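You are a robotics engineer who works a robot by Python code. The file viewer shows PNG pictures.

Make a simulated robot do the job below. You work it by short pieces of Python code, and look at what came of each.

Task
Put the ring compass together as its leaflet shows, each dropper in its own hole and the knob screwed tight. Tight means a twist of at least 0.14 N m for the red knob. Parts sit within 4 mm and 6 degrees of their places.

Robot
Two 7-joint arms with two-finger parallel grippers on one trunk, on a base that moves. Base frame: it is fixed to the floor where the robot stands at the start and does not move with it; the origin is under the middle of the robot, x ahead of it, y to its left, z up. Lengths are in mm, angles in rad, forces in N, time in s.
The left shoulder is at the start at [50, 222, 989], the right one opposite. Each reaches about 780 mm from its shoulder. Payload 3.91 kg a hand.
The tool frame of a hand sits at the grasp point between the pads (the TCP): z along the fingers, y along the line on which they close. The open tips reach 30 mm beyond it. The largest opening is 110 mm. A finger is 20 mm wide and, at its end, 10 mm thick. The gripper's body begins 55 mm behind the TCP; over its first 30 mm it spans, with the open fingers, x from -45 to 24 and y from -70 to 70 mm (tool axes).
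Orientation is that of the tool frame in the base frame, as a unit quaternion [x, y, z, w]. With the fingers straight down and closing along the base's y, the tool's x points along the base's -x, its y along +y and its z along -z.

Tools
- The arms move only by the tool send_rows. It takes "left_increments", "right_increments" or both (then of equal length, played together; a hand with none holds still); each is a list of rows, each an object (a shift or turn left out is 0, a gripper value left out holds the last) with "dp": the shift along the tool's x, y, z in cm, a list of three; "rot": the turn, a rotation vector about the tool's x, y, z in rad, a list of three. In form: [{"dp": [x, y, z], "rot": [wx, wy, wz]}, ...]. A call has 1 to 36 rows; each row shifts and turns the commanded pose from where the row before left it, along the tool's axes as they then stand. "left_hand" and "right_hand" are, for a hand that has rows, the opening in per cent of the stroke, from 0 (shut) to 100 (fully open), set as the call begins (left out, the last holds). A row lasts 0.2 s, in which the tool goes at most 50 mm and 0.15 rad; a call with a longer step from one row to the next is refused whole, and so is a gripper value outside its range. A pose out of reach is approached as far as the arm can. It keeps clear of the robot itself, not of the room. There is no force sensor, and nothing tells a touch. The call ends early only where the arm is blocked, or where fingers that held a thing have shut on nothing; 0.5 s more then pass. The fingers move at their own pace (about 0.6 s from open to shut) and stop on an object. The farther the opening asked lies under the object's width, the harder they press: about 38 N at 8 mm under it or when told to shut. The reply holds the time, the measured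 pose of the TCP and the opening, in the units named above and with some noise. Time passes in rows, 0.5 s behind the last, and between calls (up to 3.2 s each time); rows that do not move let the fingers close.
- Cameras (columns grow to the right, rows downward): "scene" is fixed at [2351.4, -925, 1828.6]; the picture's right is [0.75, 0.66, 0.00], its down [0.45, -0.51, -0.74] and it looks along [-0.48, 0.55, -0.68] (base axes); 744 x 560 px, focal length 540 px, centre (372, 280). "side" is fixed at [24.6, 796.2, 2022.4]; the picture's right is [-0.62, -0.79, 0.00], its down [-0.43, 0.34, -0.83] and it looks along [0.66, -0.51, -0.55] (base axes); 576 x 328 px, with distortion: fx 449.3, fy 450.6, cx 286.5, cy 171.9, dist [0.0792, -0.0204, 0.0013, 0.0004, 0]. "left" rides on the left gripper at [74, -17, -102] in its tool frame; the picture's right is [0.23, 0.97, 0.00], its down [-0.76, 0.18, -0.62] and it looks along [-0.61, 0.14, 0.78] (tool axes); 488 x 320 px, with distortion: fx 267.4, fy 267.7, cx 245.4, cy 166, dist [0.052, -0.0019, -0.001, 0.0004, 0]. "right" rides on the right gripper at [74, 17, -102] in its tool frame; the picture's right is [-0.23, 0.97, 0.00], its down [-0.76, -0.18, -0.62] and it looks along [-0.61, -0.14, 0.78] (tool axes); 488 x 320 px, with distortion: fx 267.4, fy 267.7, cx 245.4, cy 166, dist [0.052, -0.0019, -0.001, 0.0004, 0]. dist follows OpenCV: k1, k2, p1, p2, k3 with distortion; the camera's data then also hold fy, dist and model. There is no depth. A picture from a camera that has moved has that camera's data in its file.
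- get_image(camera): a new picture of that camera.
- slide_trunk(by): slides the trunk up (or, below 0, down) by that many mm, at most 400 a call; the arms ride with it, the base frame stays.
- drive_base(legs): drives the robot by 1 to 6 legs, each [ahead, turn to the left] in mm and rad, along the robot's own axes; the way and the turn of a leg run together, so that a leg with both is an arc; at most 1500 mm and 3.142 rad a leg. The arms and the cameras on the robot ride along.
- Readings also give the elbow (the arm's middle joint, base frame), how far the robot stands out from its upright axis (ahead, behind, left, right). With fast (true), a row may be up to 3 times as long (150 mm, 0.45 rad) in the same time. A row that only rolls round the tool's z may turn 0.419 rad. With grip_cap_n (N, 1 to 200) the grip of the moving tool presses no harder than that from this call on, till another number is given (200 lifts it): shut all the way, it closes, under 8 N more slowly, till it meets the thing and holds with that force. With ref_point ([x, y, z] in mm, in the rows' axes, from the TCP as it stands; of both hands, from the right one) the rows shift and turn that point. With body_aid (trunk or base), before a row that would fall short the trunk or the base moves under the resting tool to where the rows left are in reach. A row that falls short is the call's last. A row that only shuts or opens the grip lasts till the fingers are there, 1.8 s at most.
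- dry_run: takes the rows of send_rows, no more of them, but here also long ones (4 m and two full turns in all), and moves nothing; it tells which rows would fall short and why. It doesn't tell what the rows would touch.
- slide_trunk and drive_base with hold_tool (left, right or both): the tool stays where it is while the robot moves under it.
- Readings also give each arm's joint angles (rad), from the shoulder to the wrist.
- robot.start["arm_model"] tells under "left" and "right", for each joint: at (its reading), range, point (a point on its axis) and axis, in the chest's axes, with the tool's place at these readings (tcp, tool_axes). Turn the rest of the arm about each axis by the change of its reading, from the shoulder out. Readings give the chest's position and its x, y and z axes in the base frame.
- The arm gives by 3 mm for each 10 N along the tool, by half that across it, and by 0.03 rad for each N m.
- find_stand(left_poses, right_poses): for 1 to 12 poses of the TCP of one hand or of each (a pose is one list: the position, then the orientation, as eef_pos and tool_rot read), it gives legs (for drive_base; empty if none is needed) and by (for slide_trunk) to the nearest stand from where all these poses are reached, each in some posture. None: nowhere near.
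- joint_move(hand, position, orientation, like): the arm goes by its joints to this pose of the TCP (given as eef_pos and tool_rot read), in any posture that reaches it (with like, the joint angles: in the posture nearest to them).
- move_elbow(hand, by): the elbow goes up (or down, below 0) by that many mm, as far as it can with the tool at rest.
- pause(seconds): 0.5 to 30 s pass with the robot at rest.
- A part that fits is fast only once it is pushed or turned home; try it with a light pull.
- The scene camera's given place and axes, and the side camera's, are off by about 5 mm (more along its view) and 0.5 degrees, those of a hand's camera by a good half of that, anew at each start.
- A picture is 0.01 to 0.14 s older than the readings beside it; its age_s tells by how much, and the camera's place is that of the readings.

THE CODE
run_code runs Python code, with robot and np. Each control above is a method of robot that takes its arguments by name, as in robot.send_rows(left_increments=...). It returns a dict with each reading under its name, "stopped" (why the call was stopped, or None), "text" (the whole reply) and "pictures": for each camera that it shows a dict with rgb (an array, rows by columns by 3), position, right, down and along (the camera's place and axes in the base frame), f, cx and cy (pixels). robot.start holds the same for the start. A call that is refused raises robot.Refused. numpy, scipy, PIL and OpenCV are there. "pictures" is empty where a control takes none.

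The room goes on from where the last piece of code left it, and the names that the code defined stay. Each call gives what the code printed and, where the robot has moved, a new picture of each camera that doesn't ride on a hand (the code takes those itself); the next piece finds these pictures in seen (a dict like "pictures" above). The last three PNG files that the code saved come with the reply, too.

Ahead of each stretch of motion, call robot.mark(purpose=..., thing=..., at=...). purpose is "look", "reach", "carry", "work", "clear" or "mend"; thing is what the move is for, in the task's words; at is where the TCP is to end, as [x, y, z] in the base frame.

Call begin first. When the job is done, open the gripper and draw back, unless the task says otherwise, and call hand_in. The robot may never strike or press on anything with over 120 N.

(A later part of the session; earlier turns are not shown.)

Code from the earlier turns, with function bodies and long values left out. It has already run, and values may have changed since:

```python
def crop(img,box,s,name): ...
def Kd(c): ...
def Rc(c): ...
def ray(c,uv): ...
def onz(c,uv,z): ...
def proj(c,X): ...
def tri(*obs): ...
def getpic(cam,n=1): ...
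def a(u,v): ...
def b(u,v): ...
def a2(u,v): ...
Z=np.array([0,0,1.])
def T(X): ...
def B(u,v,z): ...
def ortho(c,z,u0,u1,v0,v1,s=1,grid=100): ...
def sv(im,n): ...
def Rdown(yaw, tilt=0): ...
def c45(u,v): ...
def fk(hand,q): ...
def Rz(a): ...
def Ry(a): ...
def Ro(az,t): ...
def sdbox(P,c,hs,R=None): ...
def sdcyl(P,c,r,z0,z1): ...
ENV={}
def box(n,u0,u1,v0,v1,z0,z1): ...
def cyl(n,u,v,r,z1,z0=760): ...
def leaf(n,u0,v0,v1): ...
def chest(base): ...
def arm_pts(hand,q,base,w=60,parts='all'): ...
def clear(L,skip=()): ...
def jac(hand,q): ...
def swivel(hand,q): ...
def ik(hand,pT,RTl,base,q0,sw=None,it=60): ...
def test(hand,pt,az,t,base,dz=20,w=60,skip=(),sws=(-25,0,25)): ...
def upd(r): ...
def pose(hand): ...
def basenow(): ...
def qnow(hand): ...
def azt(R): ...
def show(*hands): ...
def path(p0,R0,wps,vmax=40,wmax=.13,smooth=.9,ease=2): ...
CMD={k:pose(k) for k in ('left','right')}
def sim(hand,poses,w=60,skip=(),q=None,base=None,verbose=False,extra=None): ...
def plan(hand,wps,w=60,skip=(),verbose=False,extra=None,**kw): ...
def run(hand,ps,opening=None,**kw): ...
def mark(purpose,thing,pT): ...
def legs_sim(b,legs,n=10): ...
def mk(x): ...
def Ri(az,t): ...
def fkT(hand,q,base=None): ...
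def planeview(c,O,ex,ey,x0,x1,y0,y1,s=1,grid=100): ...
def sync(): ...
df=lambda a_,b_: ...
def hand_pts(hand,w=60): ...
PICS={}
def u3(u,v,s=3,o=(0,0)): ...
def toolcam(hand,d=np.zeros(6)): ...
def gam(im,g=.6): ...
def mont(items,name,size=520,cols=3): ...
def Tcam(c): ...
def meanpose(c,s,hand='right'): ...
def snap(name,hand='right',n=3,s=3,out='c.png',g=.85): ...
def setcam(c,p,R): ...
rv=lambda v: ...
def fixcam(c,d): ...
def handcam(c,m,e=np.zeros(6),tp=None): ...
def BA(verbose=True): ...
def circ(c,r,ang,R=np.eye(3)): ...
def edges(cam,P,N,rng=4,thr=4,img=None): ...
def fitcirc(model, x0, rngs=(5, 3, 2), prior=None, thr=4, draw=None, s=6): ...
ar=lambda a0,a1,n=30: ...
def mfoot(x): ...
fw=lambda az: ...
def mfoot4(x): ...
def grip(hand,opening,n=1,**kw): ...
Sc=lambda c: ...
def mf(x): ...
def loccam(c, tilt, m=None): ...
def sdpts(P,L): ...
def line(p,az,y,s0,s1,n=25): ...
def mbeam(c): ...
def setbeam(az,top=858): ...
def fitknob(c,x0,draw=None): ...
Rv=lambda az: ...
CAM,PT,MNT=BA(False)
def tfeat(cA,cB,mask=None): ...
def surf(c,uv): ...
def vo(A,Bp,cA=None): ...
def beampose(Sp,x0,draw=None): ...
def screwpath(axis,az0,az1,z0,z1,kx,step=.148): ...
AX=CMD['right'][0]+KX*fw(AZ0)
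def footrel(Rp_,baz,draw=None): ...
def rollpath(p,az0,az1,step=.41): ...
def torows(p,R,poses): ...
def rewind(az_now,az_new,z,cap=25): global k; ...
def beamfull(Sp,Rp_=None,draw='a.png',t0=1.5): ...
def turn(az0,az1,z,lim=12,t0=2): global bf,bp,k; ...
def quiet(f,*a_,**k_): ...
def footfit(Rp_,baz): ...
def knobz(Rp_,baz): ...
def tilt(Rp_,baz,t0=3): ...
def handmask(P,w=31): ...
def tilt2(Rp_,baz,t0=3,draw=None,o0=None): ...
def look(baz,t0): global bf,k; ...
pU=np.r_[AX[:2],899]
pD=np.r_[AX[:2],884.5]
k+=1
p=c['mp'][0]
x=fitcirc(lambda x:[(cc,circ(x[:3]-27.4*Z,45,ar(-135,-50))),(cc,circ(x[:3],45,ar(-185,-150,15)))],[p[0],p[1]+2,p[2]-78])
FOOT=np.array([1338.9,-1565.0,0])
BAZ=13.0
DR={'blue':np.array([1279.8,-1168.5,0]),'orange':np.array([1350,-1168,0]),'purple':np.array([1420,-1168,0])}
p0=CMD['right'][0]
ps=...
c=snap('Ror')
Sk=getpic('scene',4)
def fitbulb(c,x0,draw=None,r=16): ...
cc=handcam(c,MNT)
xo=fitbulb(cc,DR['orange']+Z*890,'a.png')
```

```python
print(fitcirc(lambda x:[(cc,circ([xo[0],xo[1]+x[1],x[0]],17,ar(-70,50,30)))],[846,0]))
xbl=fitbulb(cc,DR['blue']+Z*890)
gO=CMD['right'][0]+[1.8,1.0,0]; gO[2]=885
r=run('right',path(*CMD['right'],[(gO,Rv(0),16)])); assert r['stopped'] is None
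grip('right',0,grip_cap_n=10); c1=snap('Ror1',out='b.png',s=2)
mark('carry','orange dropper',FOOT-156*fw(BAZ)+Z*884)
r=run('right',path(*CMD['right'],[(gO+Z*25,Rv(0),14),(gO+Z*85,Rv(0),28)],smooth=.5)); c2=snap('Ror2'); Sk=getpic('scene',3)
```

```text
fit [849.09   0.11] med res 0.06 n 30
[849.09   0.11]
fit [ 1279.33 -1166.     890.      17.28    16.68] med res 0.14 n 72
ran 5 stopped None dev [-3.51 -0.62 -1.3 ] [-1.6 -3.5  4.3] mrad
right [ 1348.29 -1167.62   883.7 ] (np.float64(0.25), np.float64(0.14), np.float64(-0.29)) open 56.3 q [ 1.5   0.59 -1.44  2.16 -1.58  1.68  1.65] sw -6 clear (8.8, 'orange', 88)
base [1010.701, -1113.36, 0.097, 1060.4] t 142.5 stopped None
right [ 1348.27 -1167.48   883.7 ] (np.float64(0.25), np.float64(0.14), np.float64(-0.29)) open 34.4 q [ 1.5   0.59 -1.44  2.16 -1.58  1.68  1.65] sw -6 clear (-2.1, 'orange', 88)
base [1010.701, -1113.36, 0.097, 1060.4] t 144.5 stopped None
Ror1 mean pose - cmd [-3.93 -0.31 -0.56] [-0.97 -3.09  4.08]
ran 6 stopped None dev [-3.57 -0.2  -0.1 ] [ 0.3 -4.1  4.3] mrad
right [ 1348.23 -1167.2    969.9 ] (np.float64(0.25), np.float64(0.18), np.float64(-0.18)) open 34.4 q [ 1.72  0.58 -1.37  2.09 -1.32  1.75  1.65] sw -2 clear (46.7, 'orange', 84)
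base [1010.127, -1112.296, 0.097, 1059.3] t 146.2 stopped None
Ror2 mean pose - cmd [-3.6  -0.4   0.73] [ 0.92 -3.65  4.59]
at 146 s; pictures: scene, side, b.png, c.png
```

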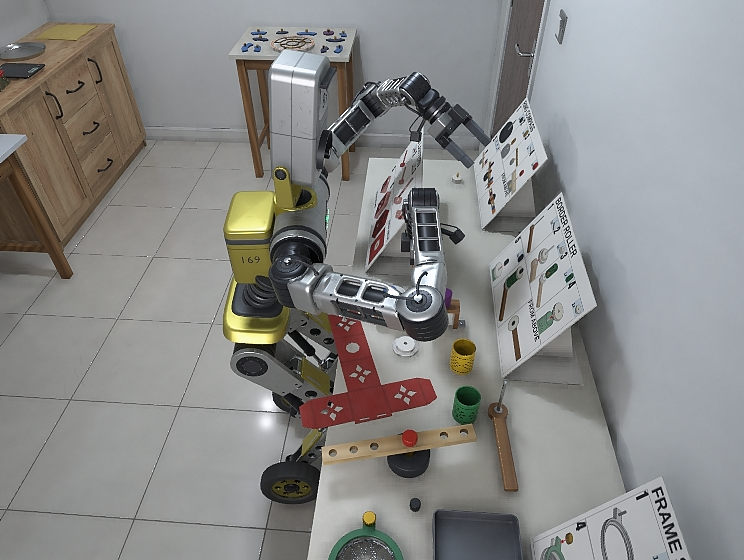

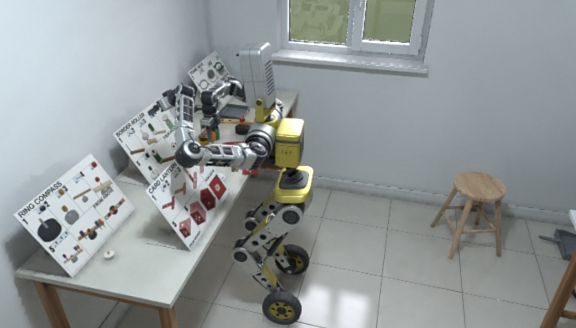

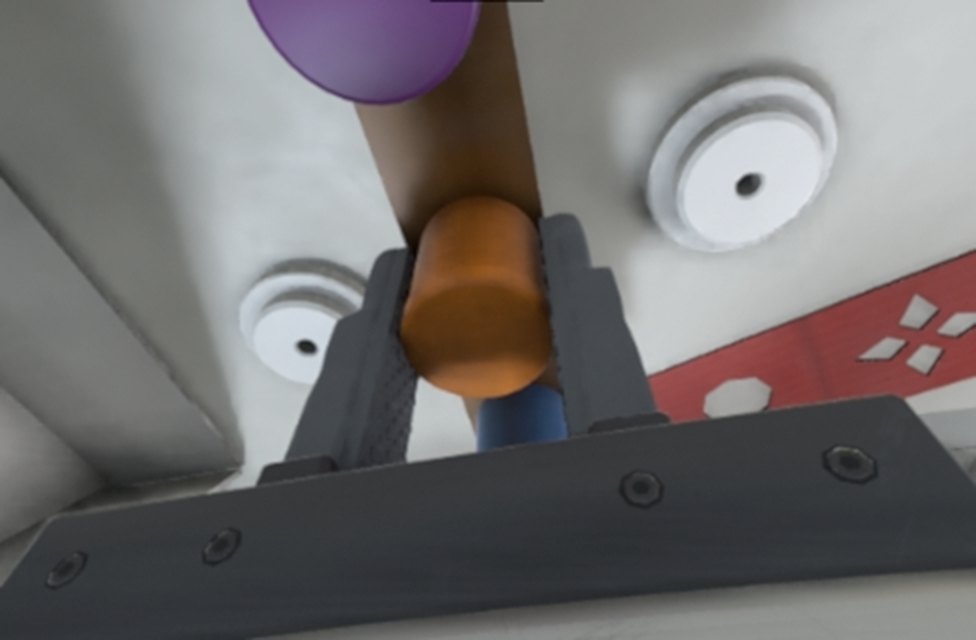

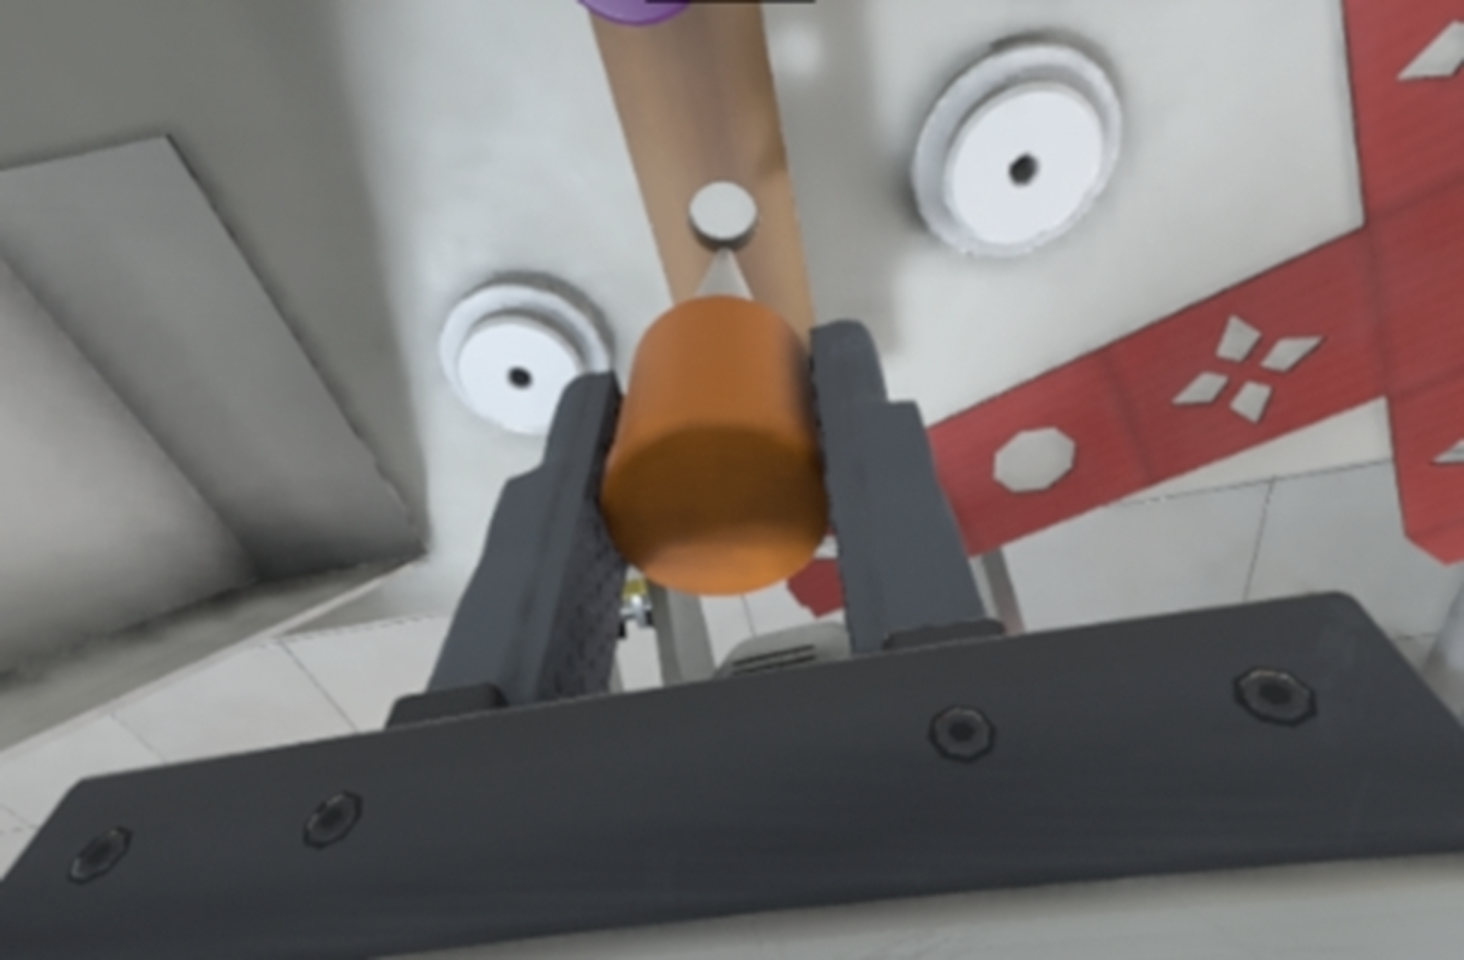

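```python
def inhand(c,draw=None):
    cl=loccam(c,0)
    x=fitcirc(lambda x:[(cl,circ(x[:3],17.3,ar(125,255,30))),(cl,circ(x[:3],17.3,ar(-50,40,20))),(cl,circ([x[0],x[1],x[3]],17.3,ar(-60,40,30)))],[0,0,5,-36],rngs=(5,3,2),thr=2,draw=draw,prior=lambda x:(x[2]-5)*1.5); return cl,x
cl,xo=inhand(c2,'a.png'); o,v=ray(cl,u3(726,249)); s=(xo[0]-o[0])/v[0]; print('tip',o+s*v)
cc=handcam(c2,MNT); print('rack hole',fitcirc(lambda x:[(cc,circ([x[0],x[1],847.5],x[2],ar(0,350,36)))],[1348.5,-1166,9.5]))
BAZ=13.2; PV=np.array([1338.3,-1565,0]); HO=PV-156*fw(BAZ); ENV.pop('orange')
dp_=np.array([[0,0,z,18] for z in (10,22)]+[[0,0,z,r_] for z,r_ in ((45,8),(60,8),(72,6),(84,4),(92,2))],float)
hov=HO+Z*946
ps=plan('right',[([1335,-1330,975],Rv(4)),([1270,-1500,975],Rv(10)),(hov+Z*26,Rv(BAZ)),(hov,Rv(BAZ),14)],w=35,extra=dp_,verbose=True,vmax=38)
```

```text
fit [ -3.26   1.01   1.64 -41.59] med res 0.23 n 81
tip [  -3.26    1.29 -107.76]
fit [ 1349.9  -1166.27     7.91] med res 0.39 n 36
rack hole [ 1349.9  -1166.27     7.91]
0 [ 1351. -1179.   970.] [ 0. -0. -0.] [ 1.72  0.62 -1.36  2.11 -1.31  1.76  1.62] -3 0.0 (30.4, 'rack', 101)
1 [ 1348. -1203.   971.] [ 1. -0. -0.] [ 1.72  0.71 -1.35  2.16 -1.3   1.78  1.57] -4 0.0 (35.0, 'rack', 101)
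2 [ 1344. -1240.   972.] [ 2. -0. -0.] [ 1.71  0.84 -1.32  2.22 -1.28  1.8   1.49] -5 0.0 (61.0, 'rack', 101)
3 [ 1340. -1276.   973.] [ 3. -0. -0.] [ 1.7   0.98 -1.3   2.27 -1.26  1.82  1.38] -6 0.0 (77.3, 'cap', 101)
4 [ 1335. -1312.   974.] [ 4. -0. -0.] [ 1.69  1.13 -1.27  2.3  -1.25  1.84  1.26] -8 0.0 (79.7, 'cap', 101)
5 [ 1327. -1347.   975.] [ 5. -0. -0.] [ 1.69  1.27 -1.25  2.33 -1.24  1.86  1.13] -9 0.0 (93.2, 'cap', 101)
6 [ 1315. -1381.   975.] [ 6. -0. -0.] [ 1.68  1.42 -1.23  2.35 -1.23  1.88  0.98] -10 0.0 (103.0, 'table', 101)
7 [ 1302. -1415.   975.] [ 7. -0. -0.] [ 1.68  1.57 -1.22  2.36 -1.23  1.89  0.82] -12 0.0 (103.0, 'table', 101)
8 [ 1289. -1449.   975.] [ 8. -0. -0.] [ 1.68  1.71 -1.22  2.35 -1.24  1.91  0.65] -13 0.0 (103.0, 'table', 101)
9 [ 1274. -1483.   975.] [ 9. -0. -0.] [ 1.69  1.84 -1.22  2.33 -1.26  1.93  0.47] -14 0.0 (81.5, 'beam', 101)
10 [ 1256. -1514.   974.] [10. -0. -0.] [ 1.71  1.97 -1.23  2.3  -1.29  1.95  0.3 ] -15 0.0 (57.8, 'beam', 101)
11 [ 1234. -1542.   974.] [11. -0. -0.] [ 1.72  2.08 -1.24  2.27 -1.32  1.97  0.13] -17 0.0 (38.9, 'beam', 101)
12 [ 1213. -1569.   972.] [12. -0. -0.] [ 1.74  2.18 -1.24  2.24 -1.35  2.   -0.03] -18 0.0 (27.0, 'beam', 101)
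13 [ 1196. -1589.   968.] [13. -0. -0.] [ 1.75  2.25 -1.26  2.2  -1.39  2.   -0.15] -19 0.0 (21.7, 'beam', 101)
14 [ 1188. -1598.   958.] [13. -0. -0.] [ 1.76  2.29 -1.29  2.19 -1.43  1.98 -0.22] -18 0.0 (12.5, 'beam', 101)
15 [ 1187. -1600.   950.] [13. -0. -0.] [ 1.76  2.31 -1.32  2.2  -1.45  1.96 -0.24] -18 0.0 (4.3, 'beam', 101)
16 [ 1186. -1601.   946.] [13. -0. -0.] [ 1.76  2.32 -1.34  2.2  -1.46  1.95 -0.24] -17 0.0 (0.0, 'beam', 101)
sim right 17 rows worst (0.0, 'beam', 101, 16) err 0.0 q end [ 1.76  2.32 -1.34  2.2  -1.46  1.95 -0.24] sw -17
dry: every row is in reach
at 146 s; pictures: scene, side, a.png
```

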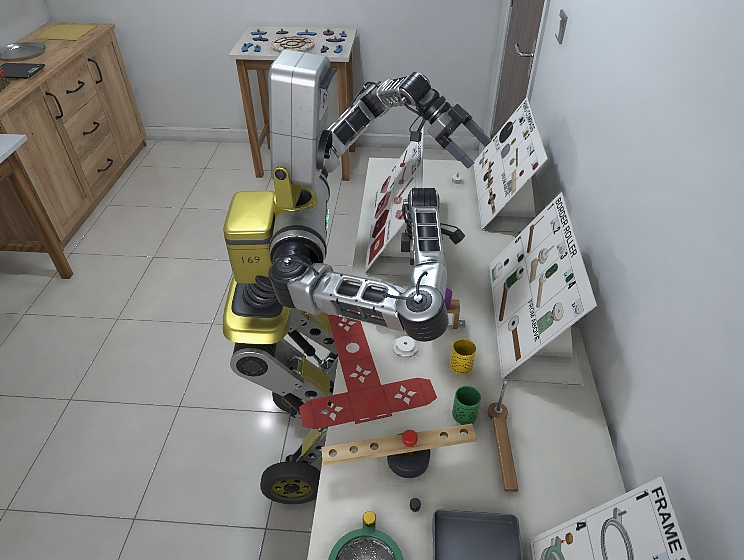

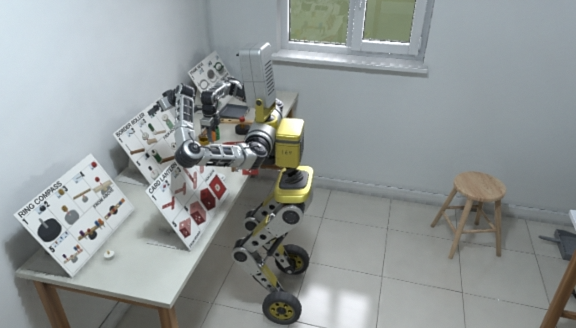

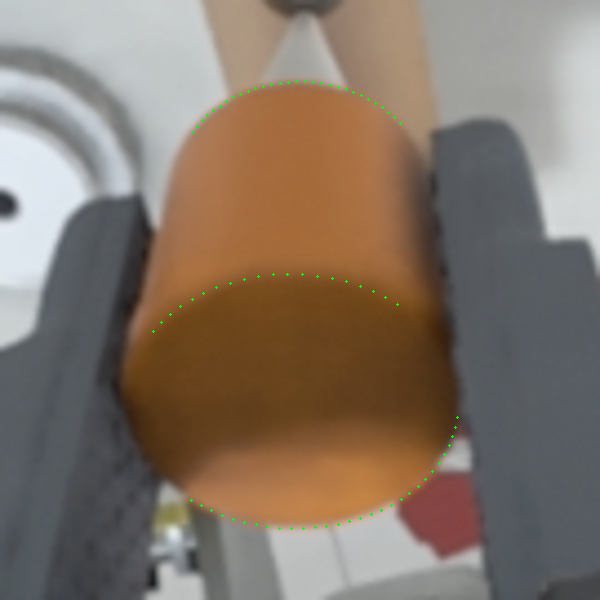

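```python
hov=HO+Z*956+[.8,.5,0]
ps=path(*CMD['right'],[([1335,-1330,976],Rv(4)),([1270,-1500,976],Rv(10)),(hov+Z*18,Rv(BAZ)),(hov,Rv(BAZ),12)],vmax=38); sim('right',ps,35)
r=run('right',ps); c3=snap('Ror3'); Sk=getpic('scene',3)
mont([(gam(Sk['rgb'],.8),290,380,100)],'a.png',800,1)
```

```text
sim right 17 rows worst (65.2, 'purple', 72, 0) err 0.0 q end [ 1.76  2.3  -1.3   2.19 -1.43  1.97 -0.23] sw -18
ran 17 stopped None dev [-0.24 -0.47 -2.  ] [ 0.7 -4.5  0.2] mrad
right [ 1186.98 -1600.59   954.  ] (np.float64(13.21), np.float64(0.16), np.float64(-0.2)) open 34.4 q [ 1.44  2.38 -1.21  2.2  -1.34  1.73 -0.28] sw -3 clear (71.7, 'beam', 71)
base [1010.207, -1112.357, 0.097, 1059.6] t 150.1 stopped None
Ror3 mean pose - cmd [-1.13 -1.61 -1.42] [ 0.78 -4.27 -0.1 ]
at 150 s; pictures: scene, side, c.png, a.png
```

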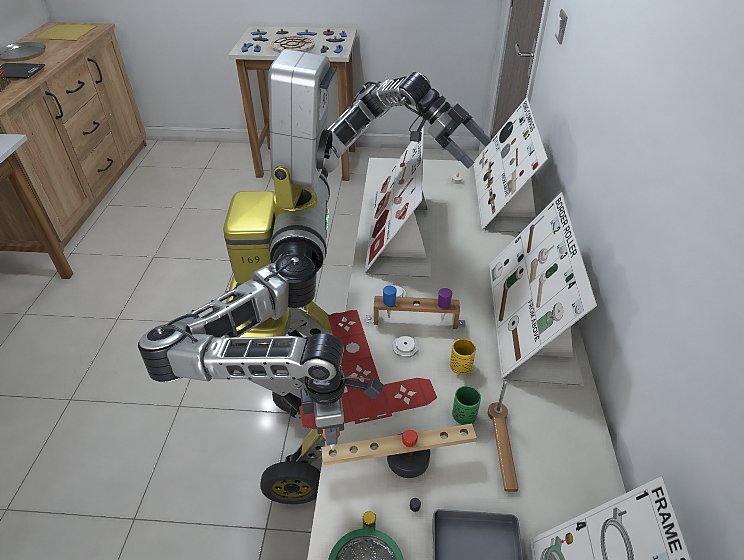

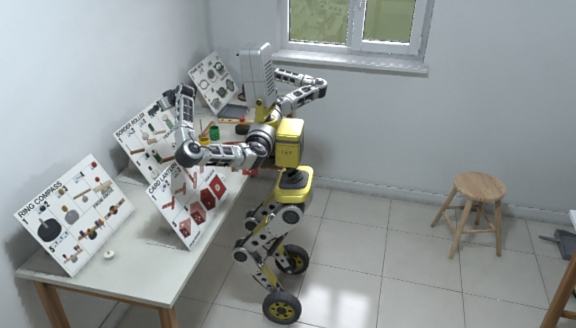

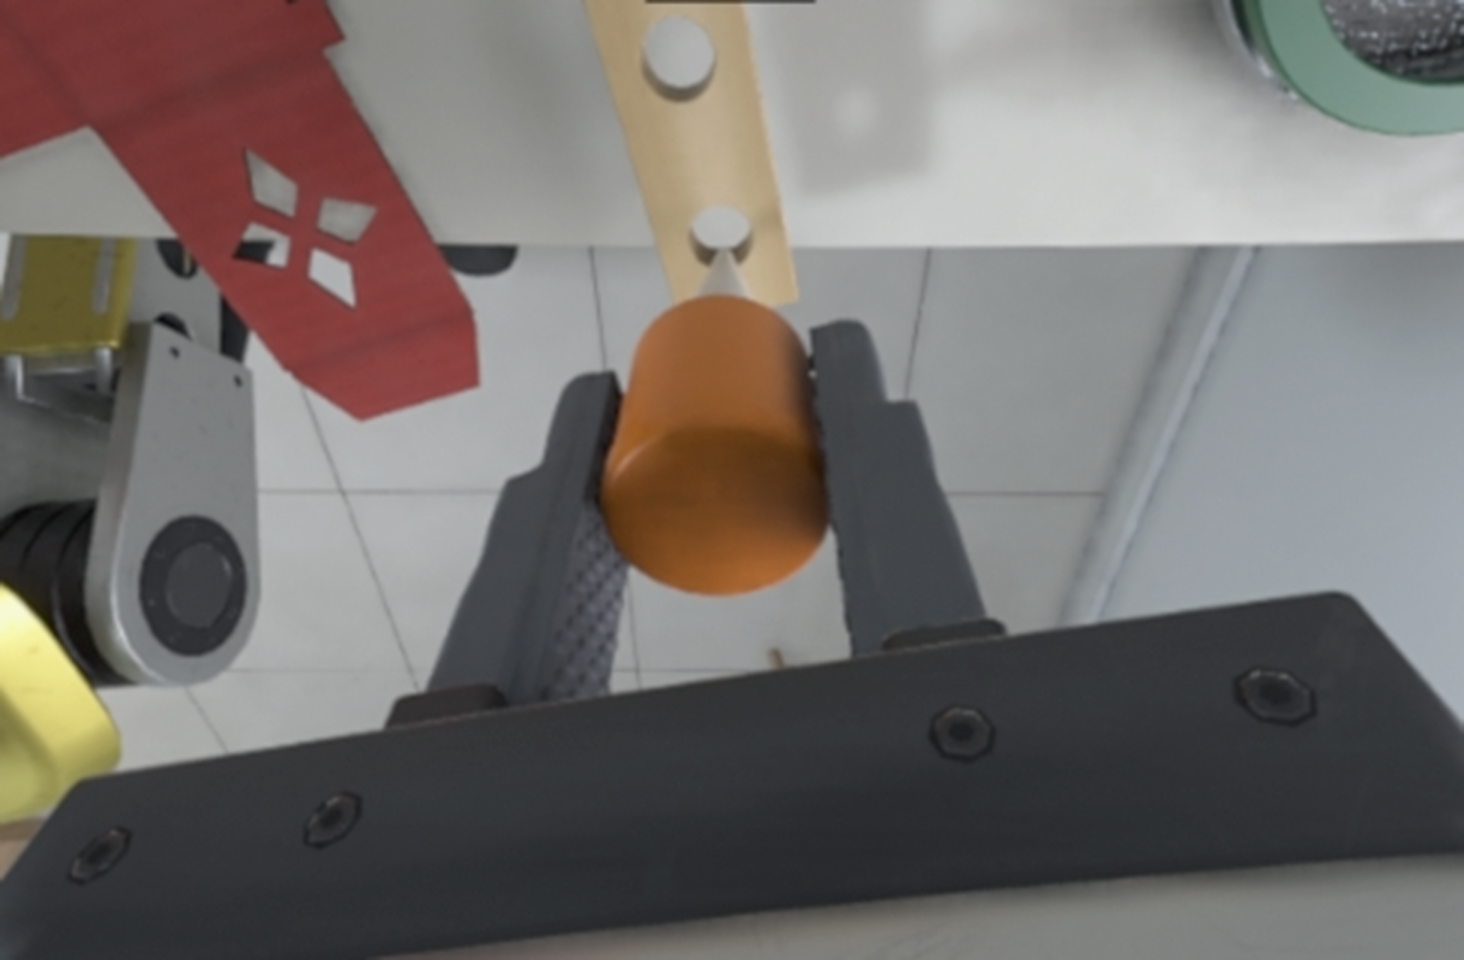

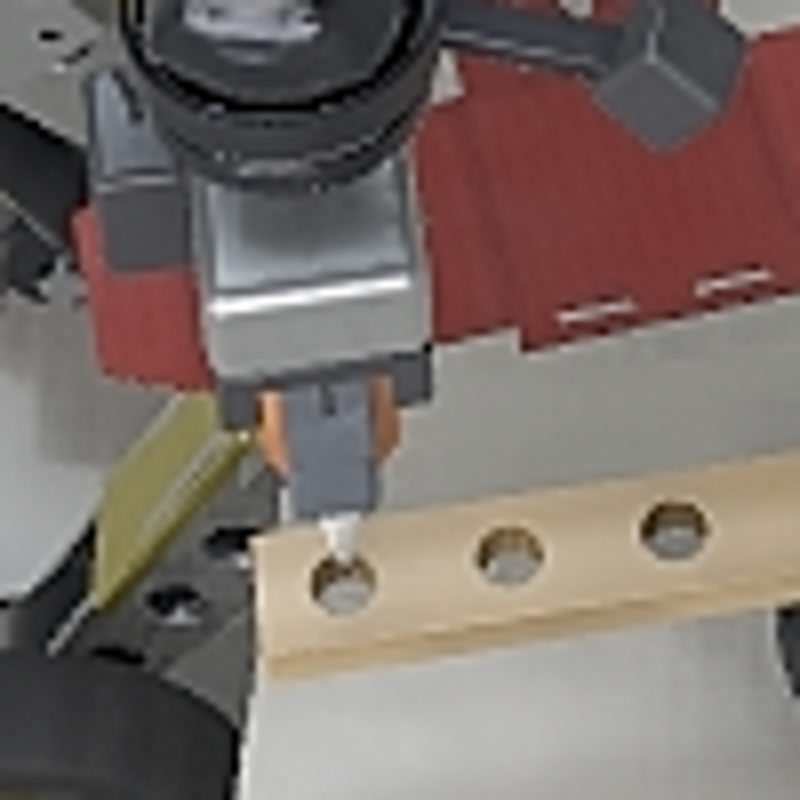

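```python
cc=handcam(c3,MNT); cs=Sc(Sk)
tip,e1=tri((cc,u3(726,249)),(cs,u3(343,566,8,(290,380)))); hole,e2=tri((cc,u3(721,237)),(cs,u3(343,584,8,(290,380)))); h2,e3=tri((cc,u3(680,58)),(cs,u3(510,556,8,(290,380))))
print(tip,e1,hole,e2,h2,e3,'tcp',c3['mp'][0],np.linalg.norm(h2-hole))
print('rack hole',tri((handcam(c2,MNT),u3(723,215)),(cs,(417,303))))
mont([(gam(Sk['rgb'],.8),367,260,100)],'a.png',800,1)
```

```text
[ 1187.26 -1601.93   856.19] [0.7, 0.7] [ 1186.36 -1600.54   845.31] [0.8, 0.8] [ 1227.29 -1591.57   847.57] [0.8, 0.8] tcp [ 1186.09 -1601.73   954.58] 41.95914902316135
rack hole (array([ 1349.94, -1166.67,   846.61]), [1.5, 1.5])
at 150 s; pictures: a.png
```

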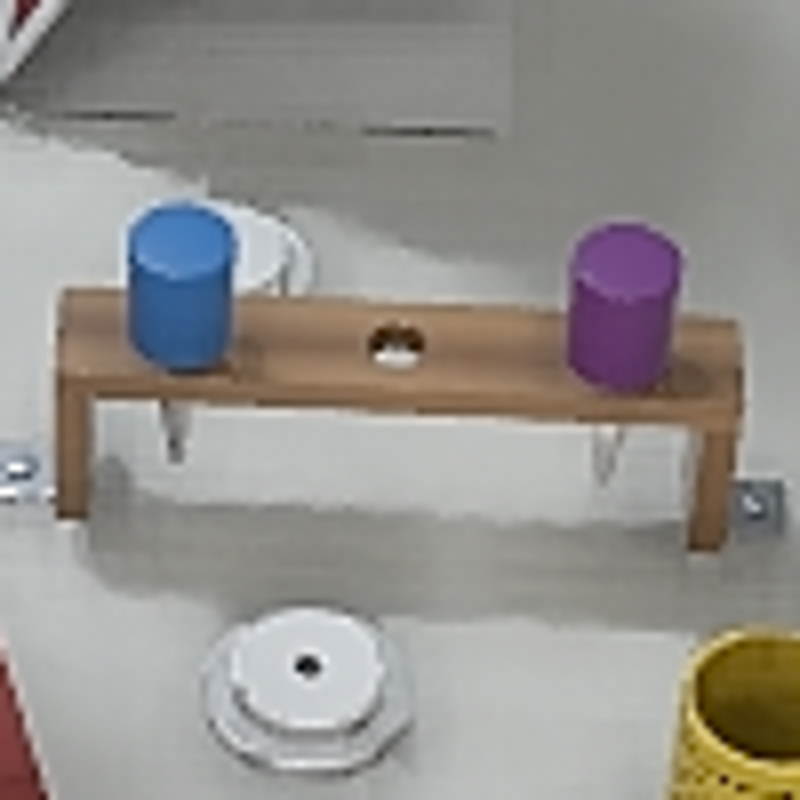

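```python
p1=CMD['right'][0]+[-.7,1.3,0]
ps=path(*CMD['right'],[(p1-Z*10,None,10),([p1[0],p1[1],900],None,16),([p1[0],p1[1],883.3],None,8)],smooth=.4)
r=run('right',ps); c4=snap('Ror4'); Sk=getpic('scene',3)
mont([(gam(PICS['Sfree']['rgb'],.8),300,380,180),(gam(Sk['rgb'],.8),300,380,180)],'a.png',760,2)
inhand(c4); beamfull(Sk,None,draw=None,t0=1.6)
```

```text
ran 8 stopped None dev [-0.95  0.18 -1.4 ] [ 0.7 -4.5  0.2] mrad
right [ 1185.57 -1598.64   881.9 ] (np.float64(13.21), np.float64(0.16), np.float64(-0.2)) open 34.4 q [ 1.47  2.4  -1.5   2.25 -1.51  1.52 -0.28] sw 4 clear (1.2, 'beam', 84)
base [1011.27, -1111.783, 0.097, 1061.0] t 152.1 stopped None
Ror4 mean pose - cmd [-1.18 -0.6  -0.7 ] [-0.13 -3.71  0.03]
fit [ -3.5    1.07   1.11 -42.3 ] med res 0.17 n 81
fit [ 1338.62 -1566.06   849.42    13.33     0.89] med res 0.14 n 145
at 152 s; pictures: scene, side, c.png, a.png
```

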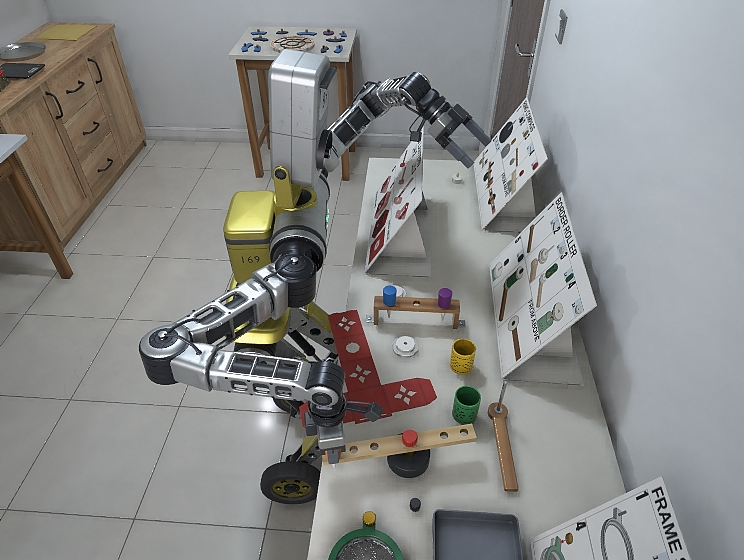

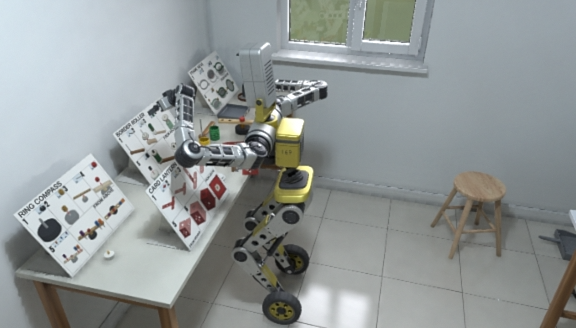

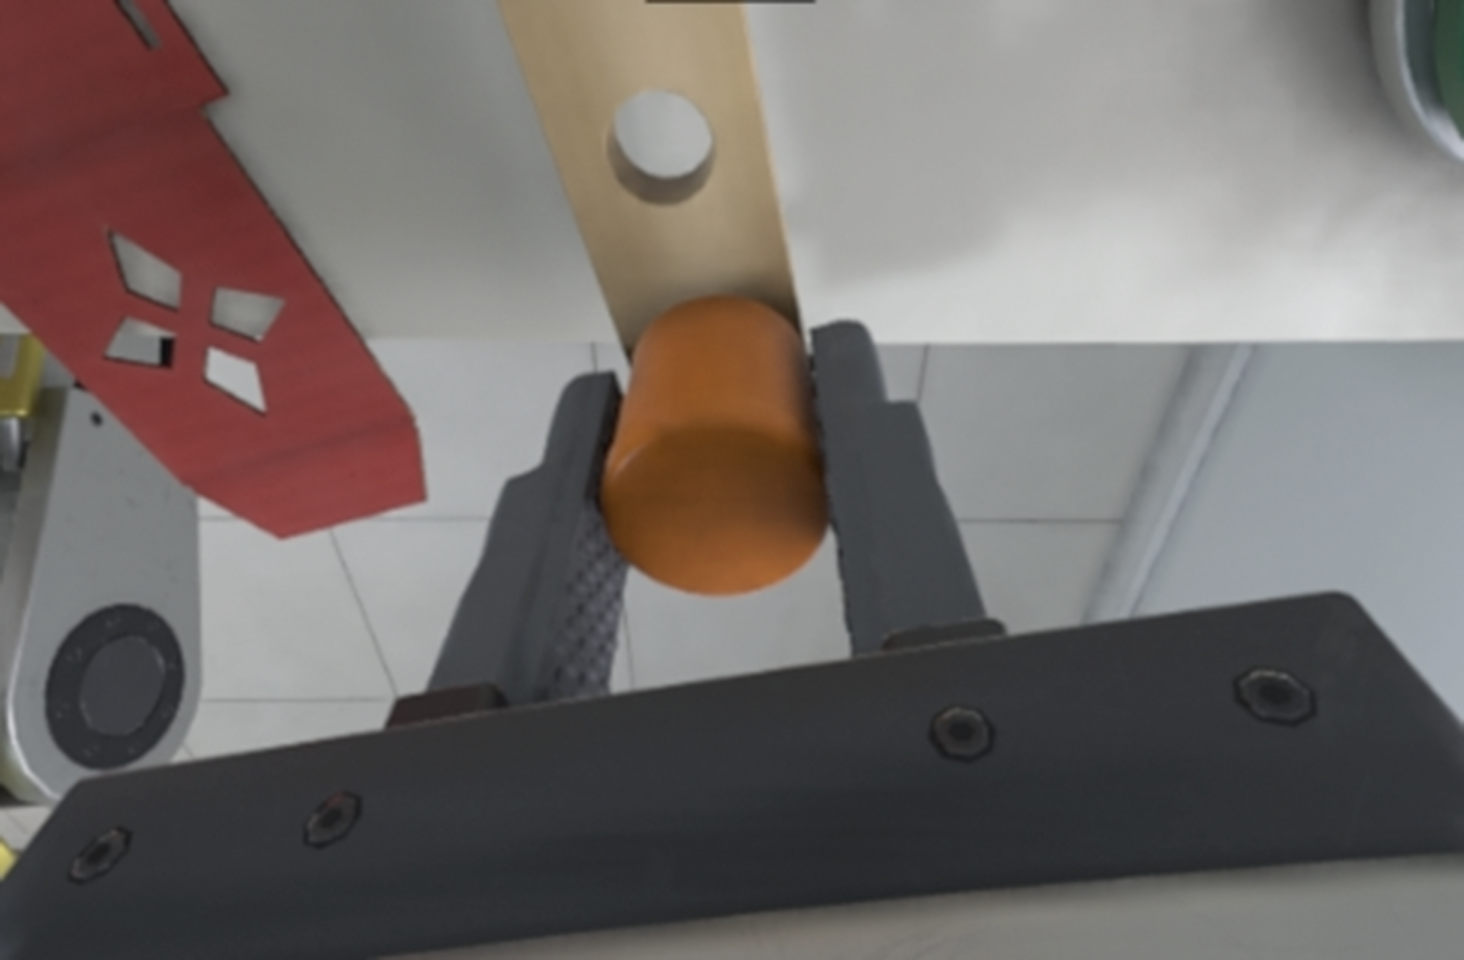

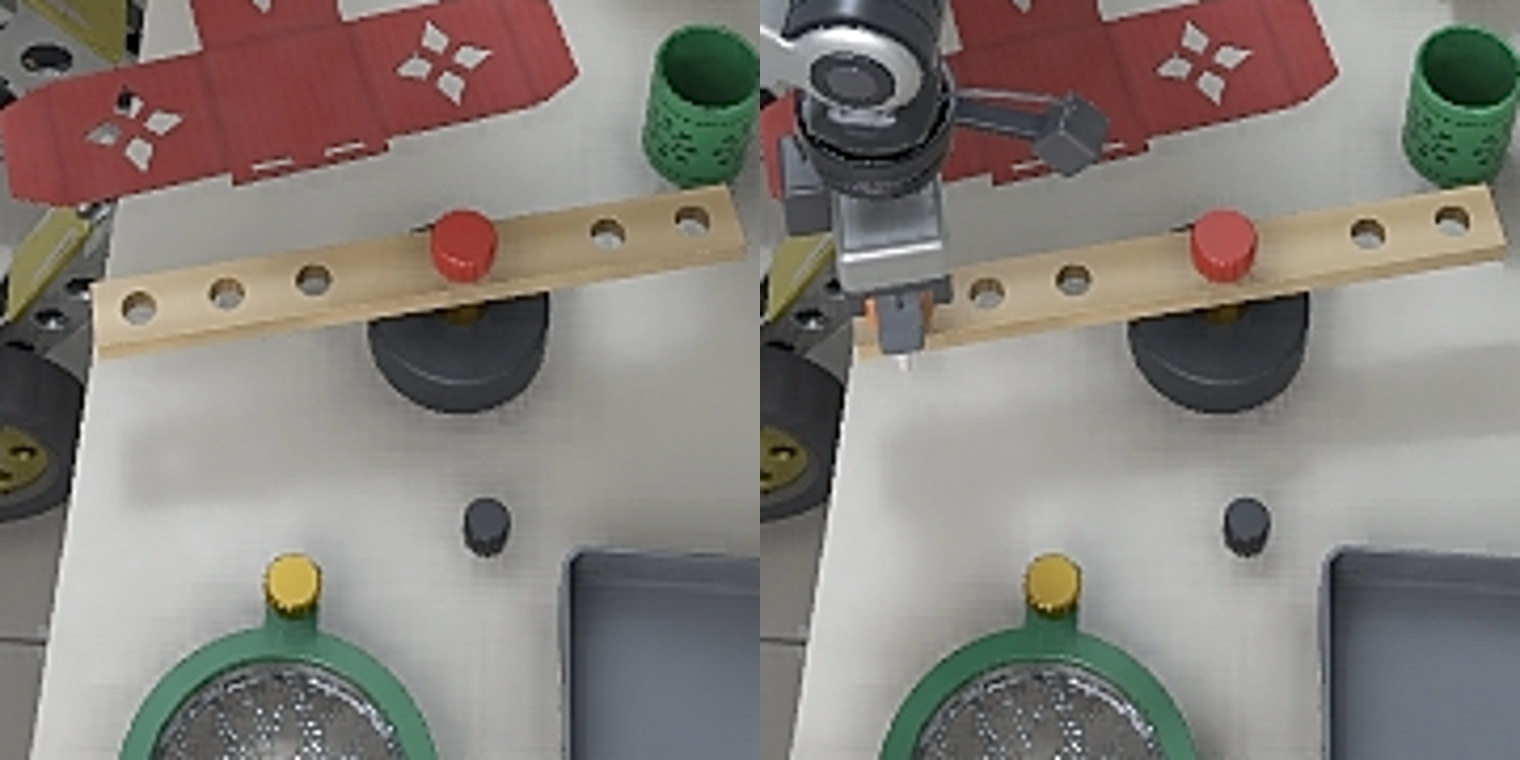

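```python
p0=CMD['right'][0]; run('right',[(p0-Z*1.2,Rv(BAZ))]); c5=snap('Ror5',out=None)
mark('clear','orange dropper',p0+Z*55); grip('right',56); c6=snap('Ror6',s=2); Sk=getpic('scene',3)
for c_ in (c4,c5,c6):
    cl=loccam(c_,0); inhand(c_)
    x=fitcirc(lambda x:[(cl,circ(x[:3],8.3,ar(0,350,36))),(cl,line(x[:3],x[3],17,-25,20)),(cl,line(x[:3],x[3],-17,-25,20))],[42,0,-37,0])
mont([(gam(c4['rgb']),160,20,190),(df(c5['rgb'],c4['rgb']),160,20,190),(df(c6['rgb'],c5['rgb']),160,20,190)],'a.png')
```

```text
ran 1 stopped None dev [-1.27  0.42 -1.4 ] [ 0.7 -4.5  0.2] mrad
right [ 1185.25 -1598.4    880.7 ] (np.float64(13.21), np.float64(0.16), np.float64(-0.2)) open 34.4 q [ 1.47  2.4  -1.5   2.25 -1.51  1.52 -0.28] sw 4 clear (0.1, 'beam', 83)
base [1011.27, -1111.783, 0.097, 1061.0] t 152.5 stopped None
Ror5 mean pose - cmd [-1.07 -0.33 -0.66] [-0.94 -3.95 -0.09]
right [ 1185.31 -1598.32   880.7 ] (np.float64(13.21), np.float64(0.16), np.float64(-0.2)) open 56.5 q [ 1.47  2.4  -1.5   2.25 -1.51  1.52 -0.28] sw 4 clear (10.2, 'beam', 84)
base [1011.27, -1111.783, 0.097, 1061.0] t 153.1 stopped None
Ror6 mean pose - cmd [-1.   -0.26 -0.66] [-0.96 -3.95 -0.04]
fit [ -3.5    1.07   1.11 -42.3 ] med res 0.17 n 81
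fit [ 40.95   0.55 -37.77   0.05] med res 0.28 n 86
fit [ -3.54   1.09   1.07 -42.37] med res 0.15 n 81
fit [ 40.91   0.4  -36.79  -0.01] med res 0.33 n 86
fit [ -3.27   0.55   2.05 -40.82] med res 0.19 n 81
fit [ 41.11   0.16 -35.83  -0.11] med res 0.32 n 86
at 153 s; pictures: scene, side, c.png, a.png
```

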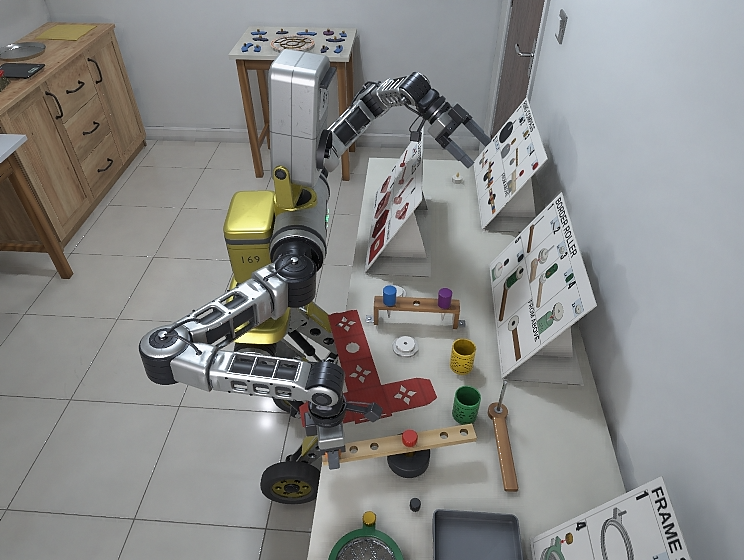

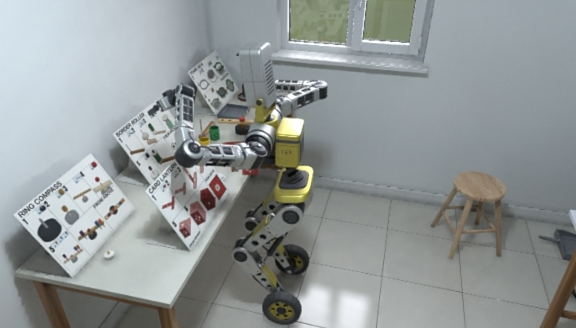

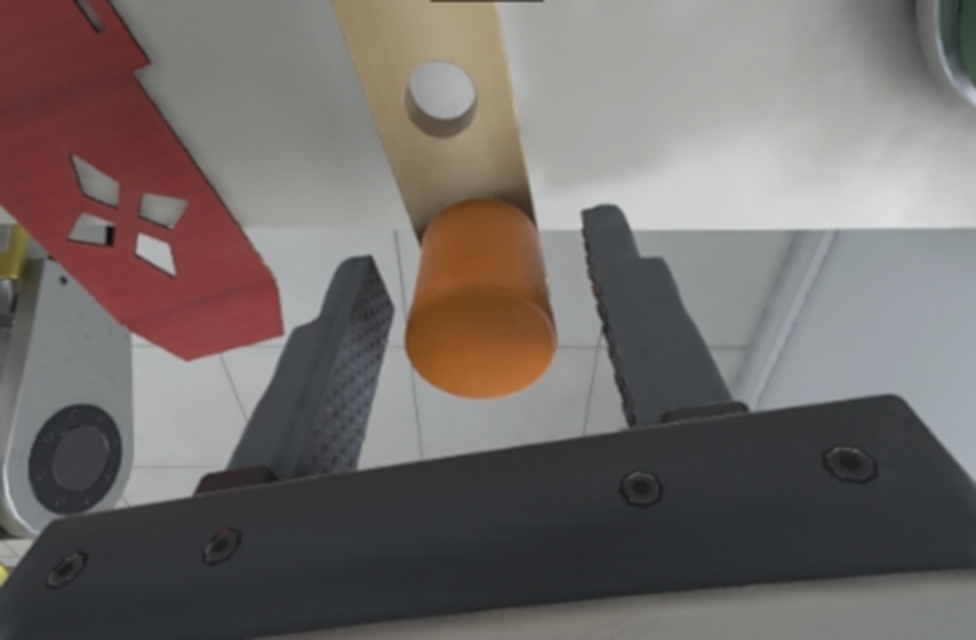

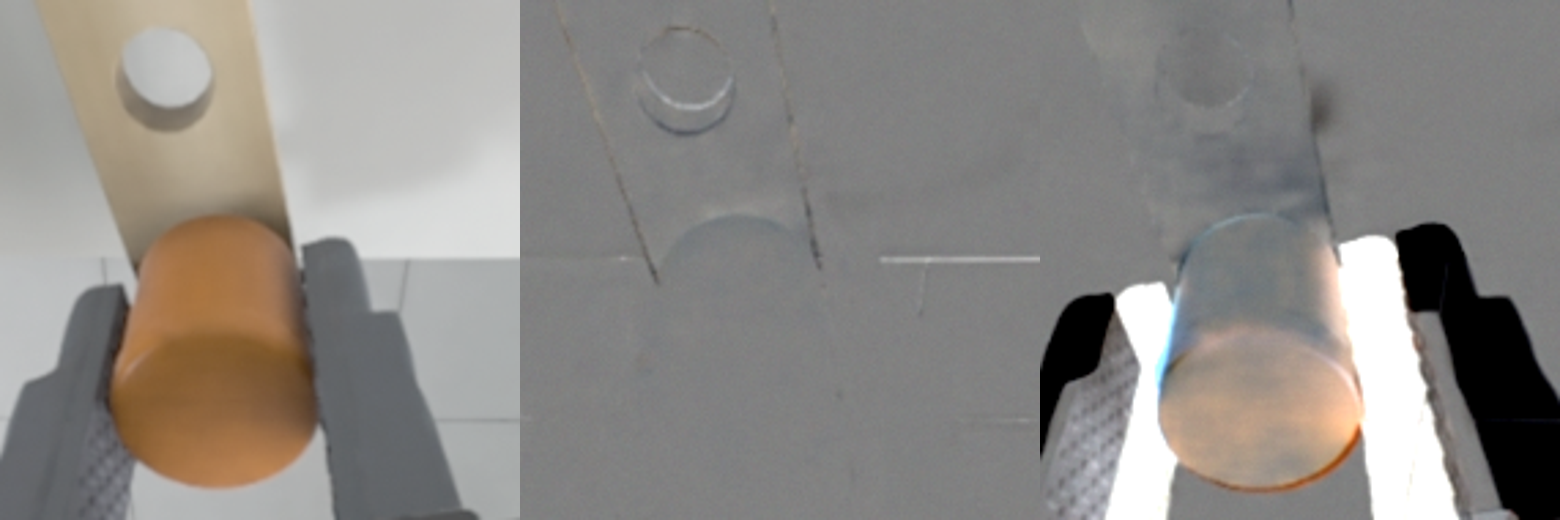

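```python
cyl('orangeP',1186.4,-1600.5,17.5,889,845)
gBl=np.array([1281.2,-1166.9,885]); p0=CMD['right'][0]
ps=path(*CMD['right'],[(p0+Z*58,Rv(BAZ),24),([1260,-1500,950],Rv(10)),([1315,-1330,950],Rv(4)),(gBl+[3,-15,67],Rv(0)),(gBl+Z*41,Rv(0),20)],smooth=.8)
sim('right',ps,56,verbose=True); t=robot.dry_run(right_increments=torows(*CMD['right'],ps))['text']; print(t); assert 'every row' in t
mark('reach','blue dropper',gBl); r=run('right',ps); c=snap('Rbl',s=2)
cc=handcam(c,MNT); xo=fitbulb(cc,np.array([1279.3,-1166,890]),'a.png'); print(xo[:3]-c['mp'][0])
```

```text
0 [ 1187. -1599.   890.] [13. -0. -0.] [ 1.46  2.4  -1.47  2.24 -1.49  1.55 -0.28] 3 0.0 (9.2, 'orangeP', 87)
1 [ 1187. -1598.   905.] [13. -0. -0.] [ 1.46  2.4  -1.41  2.24 -1.46  1.59 -0.28] 2 0.0 (9.0, 'orangeP', 85)
2 [ 1190. -1595.   925.] [13. -0. -0.] [ 1.45  2.38 -1.32  2.24 -1.4   1.65 -0.26] 0 0.0 (10.6, 'orangeP', 83)
3 [ 1201. -1580.   939.] [13. -0. -0.] [ 1.44  2.34 -1.25  2.26 -1.36  1.68 -0.18] -1 0.0 (19.8, 'orangeP', 83)
4 [ 1220. -1554.   944.] [12. -0. -0.] [ 1.42  2.25 -1.2   2.31 -1.33  1.69 -0.02] -1 0.0 (31.6, 'orangeP', 83)
5 [ 1242. -1523.   947.] [11. -0. -0.] [ 1.39  2.14 -1.14  2.35 -1.31  1.7   0.16] -2 0.0 (58.6, 'orangeP', 83)
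6 [ 1260. -1490.   949.] [10. -0. -0.] [ 1.36  2.01 -1.07  2.39 -1.29  1.71  0.35] -2 0.0 (77.8, 'beam', 84)
7 [ 1274. -1455.   950.] [ 8. -0. -0.] [ 1.33  1.86 -1.01  2.43 -1.28  1.74  0.56] -4 0.0 (93.2, 'stud', 84)
8 [ 1286. -1419.   950.] [ 7. -0. -0.] [ 1.31  1.69 -0.96  2.45 -1.28  1.77  0.77] -6 0.0 (115.7, 'stud', 84)
9 [ 1298. -1383.   950.] [ 6. -0. -0.] [ 1.31  1.49 -0.93  2.45 -1.29  1.83  0.98] -10 0.0 (126.9, 'orangeP', 7)
10 [ 1307. -1346.   950.] [ 5. -0. -0.] [ 1.32  1.3  -0.94  2.44 -1.3   1.88  1.18] -13 0.0 (112.2, 'orangeP', 7)
11 [ 1308. -1309.   950.] [ 3. -0. -0.] [ 1.35  1.12 -0.97  2.44 -1.31  1.91  1.37] -15 0.0 (92.5, 'blue', 71)
12 [ 1303. -1272.   951.] [ 2. -0. -0.] [ 1.39  0.95 -1.01  2.43 -1.32  1.92  1.55] -15 0.0 (58.5, 'blue', 71)
13 [ 1295. -1235.   951.] [ 1. -0. -0.] [ 1.43  0.78 -1.06  2.41 -1.32  1.92  1.72] -15 0.0 (32.0, 'blue', 71)
14 [ 1288. -1202.   949.] [ 1. -0. -0.] [ 1.45  0.64 -1.11  2.38 -1.35  1.91  1.85] -15 0.0 (25.8, 'blue', 72)
15 [ 1284. -1180.   940.] [ 0. -0. -0.] [ 1.45  0.55 -1.16  2.36 -1.39  1.89  1.91] -14 0.0 (17.7, 'blue', 71)
16 [ 1282. -1171.   931.] [ 0. -0. -0.] [ 1.44  0.52 -1.19  2.35 -1.43  1.88  1.93] -14 0.0 (13.7, 'blue', 71)
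17 [ 1281. -1167.   926.] [ 0. -0. -0.] [ 1.43  0.51 -1.21  2.35 -1.45  1.87  1.94] -14 0.1 (10.5, 'blue', 83)
sim right 18 rows worst (9.0, 'orangeP', 85, 1) err 0.1 q end [ 1.43  0.51 -1.21  2.35 -1.45  1.87  1.94] sw -14
every row is in reach
ran 18 stopped None dev [-1.98  0.24 -0.6 ] [2.2 1.5 6.2] mrad
right [ 1279.22 -1166.66   925.4 ] (np.float64(0.36), np.float64(-0.15), np.float64(-0.07)) open 56.5 q [ 1.61  0.55 -1.38  2.35 -1.39  1.7   1.91] sw -3 clear (10.0, 'blue', 84)
base [1010.305, -1112.557, 0.097, 1059.7] t 157.2 stopped None
Rbl mean pose - cmd [-2.36 -0.06 -0.2 ] [1.69 0.77 6.91]
fit [ 1277.97 -1165.65   890.      17.08    17.53] med res 0.18 n 72
[ -0.87   1.31 -35.8 ]
at 157 s; pictures: scene, side, c.png, a.png
```

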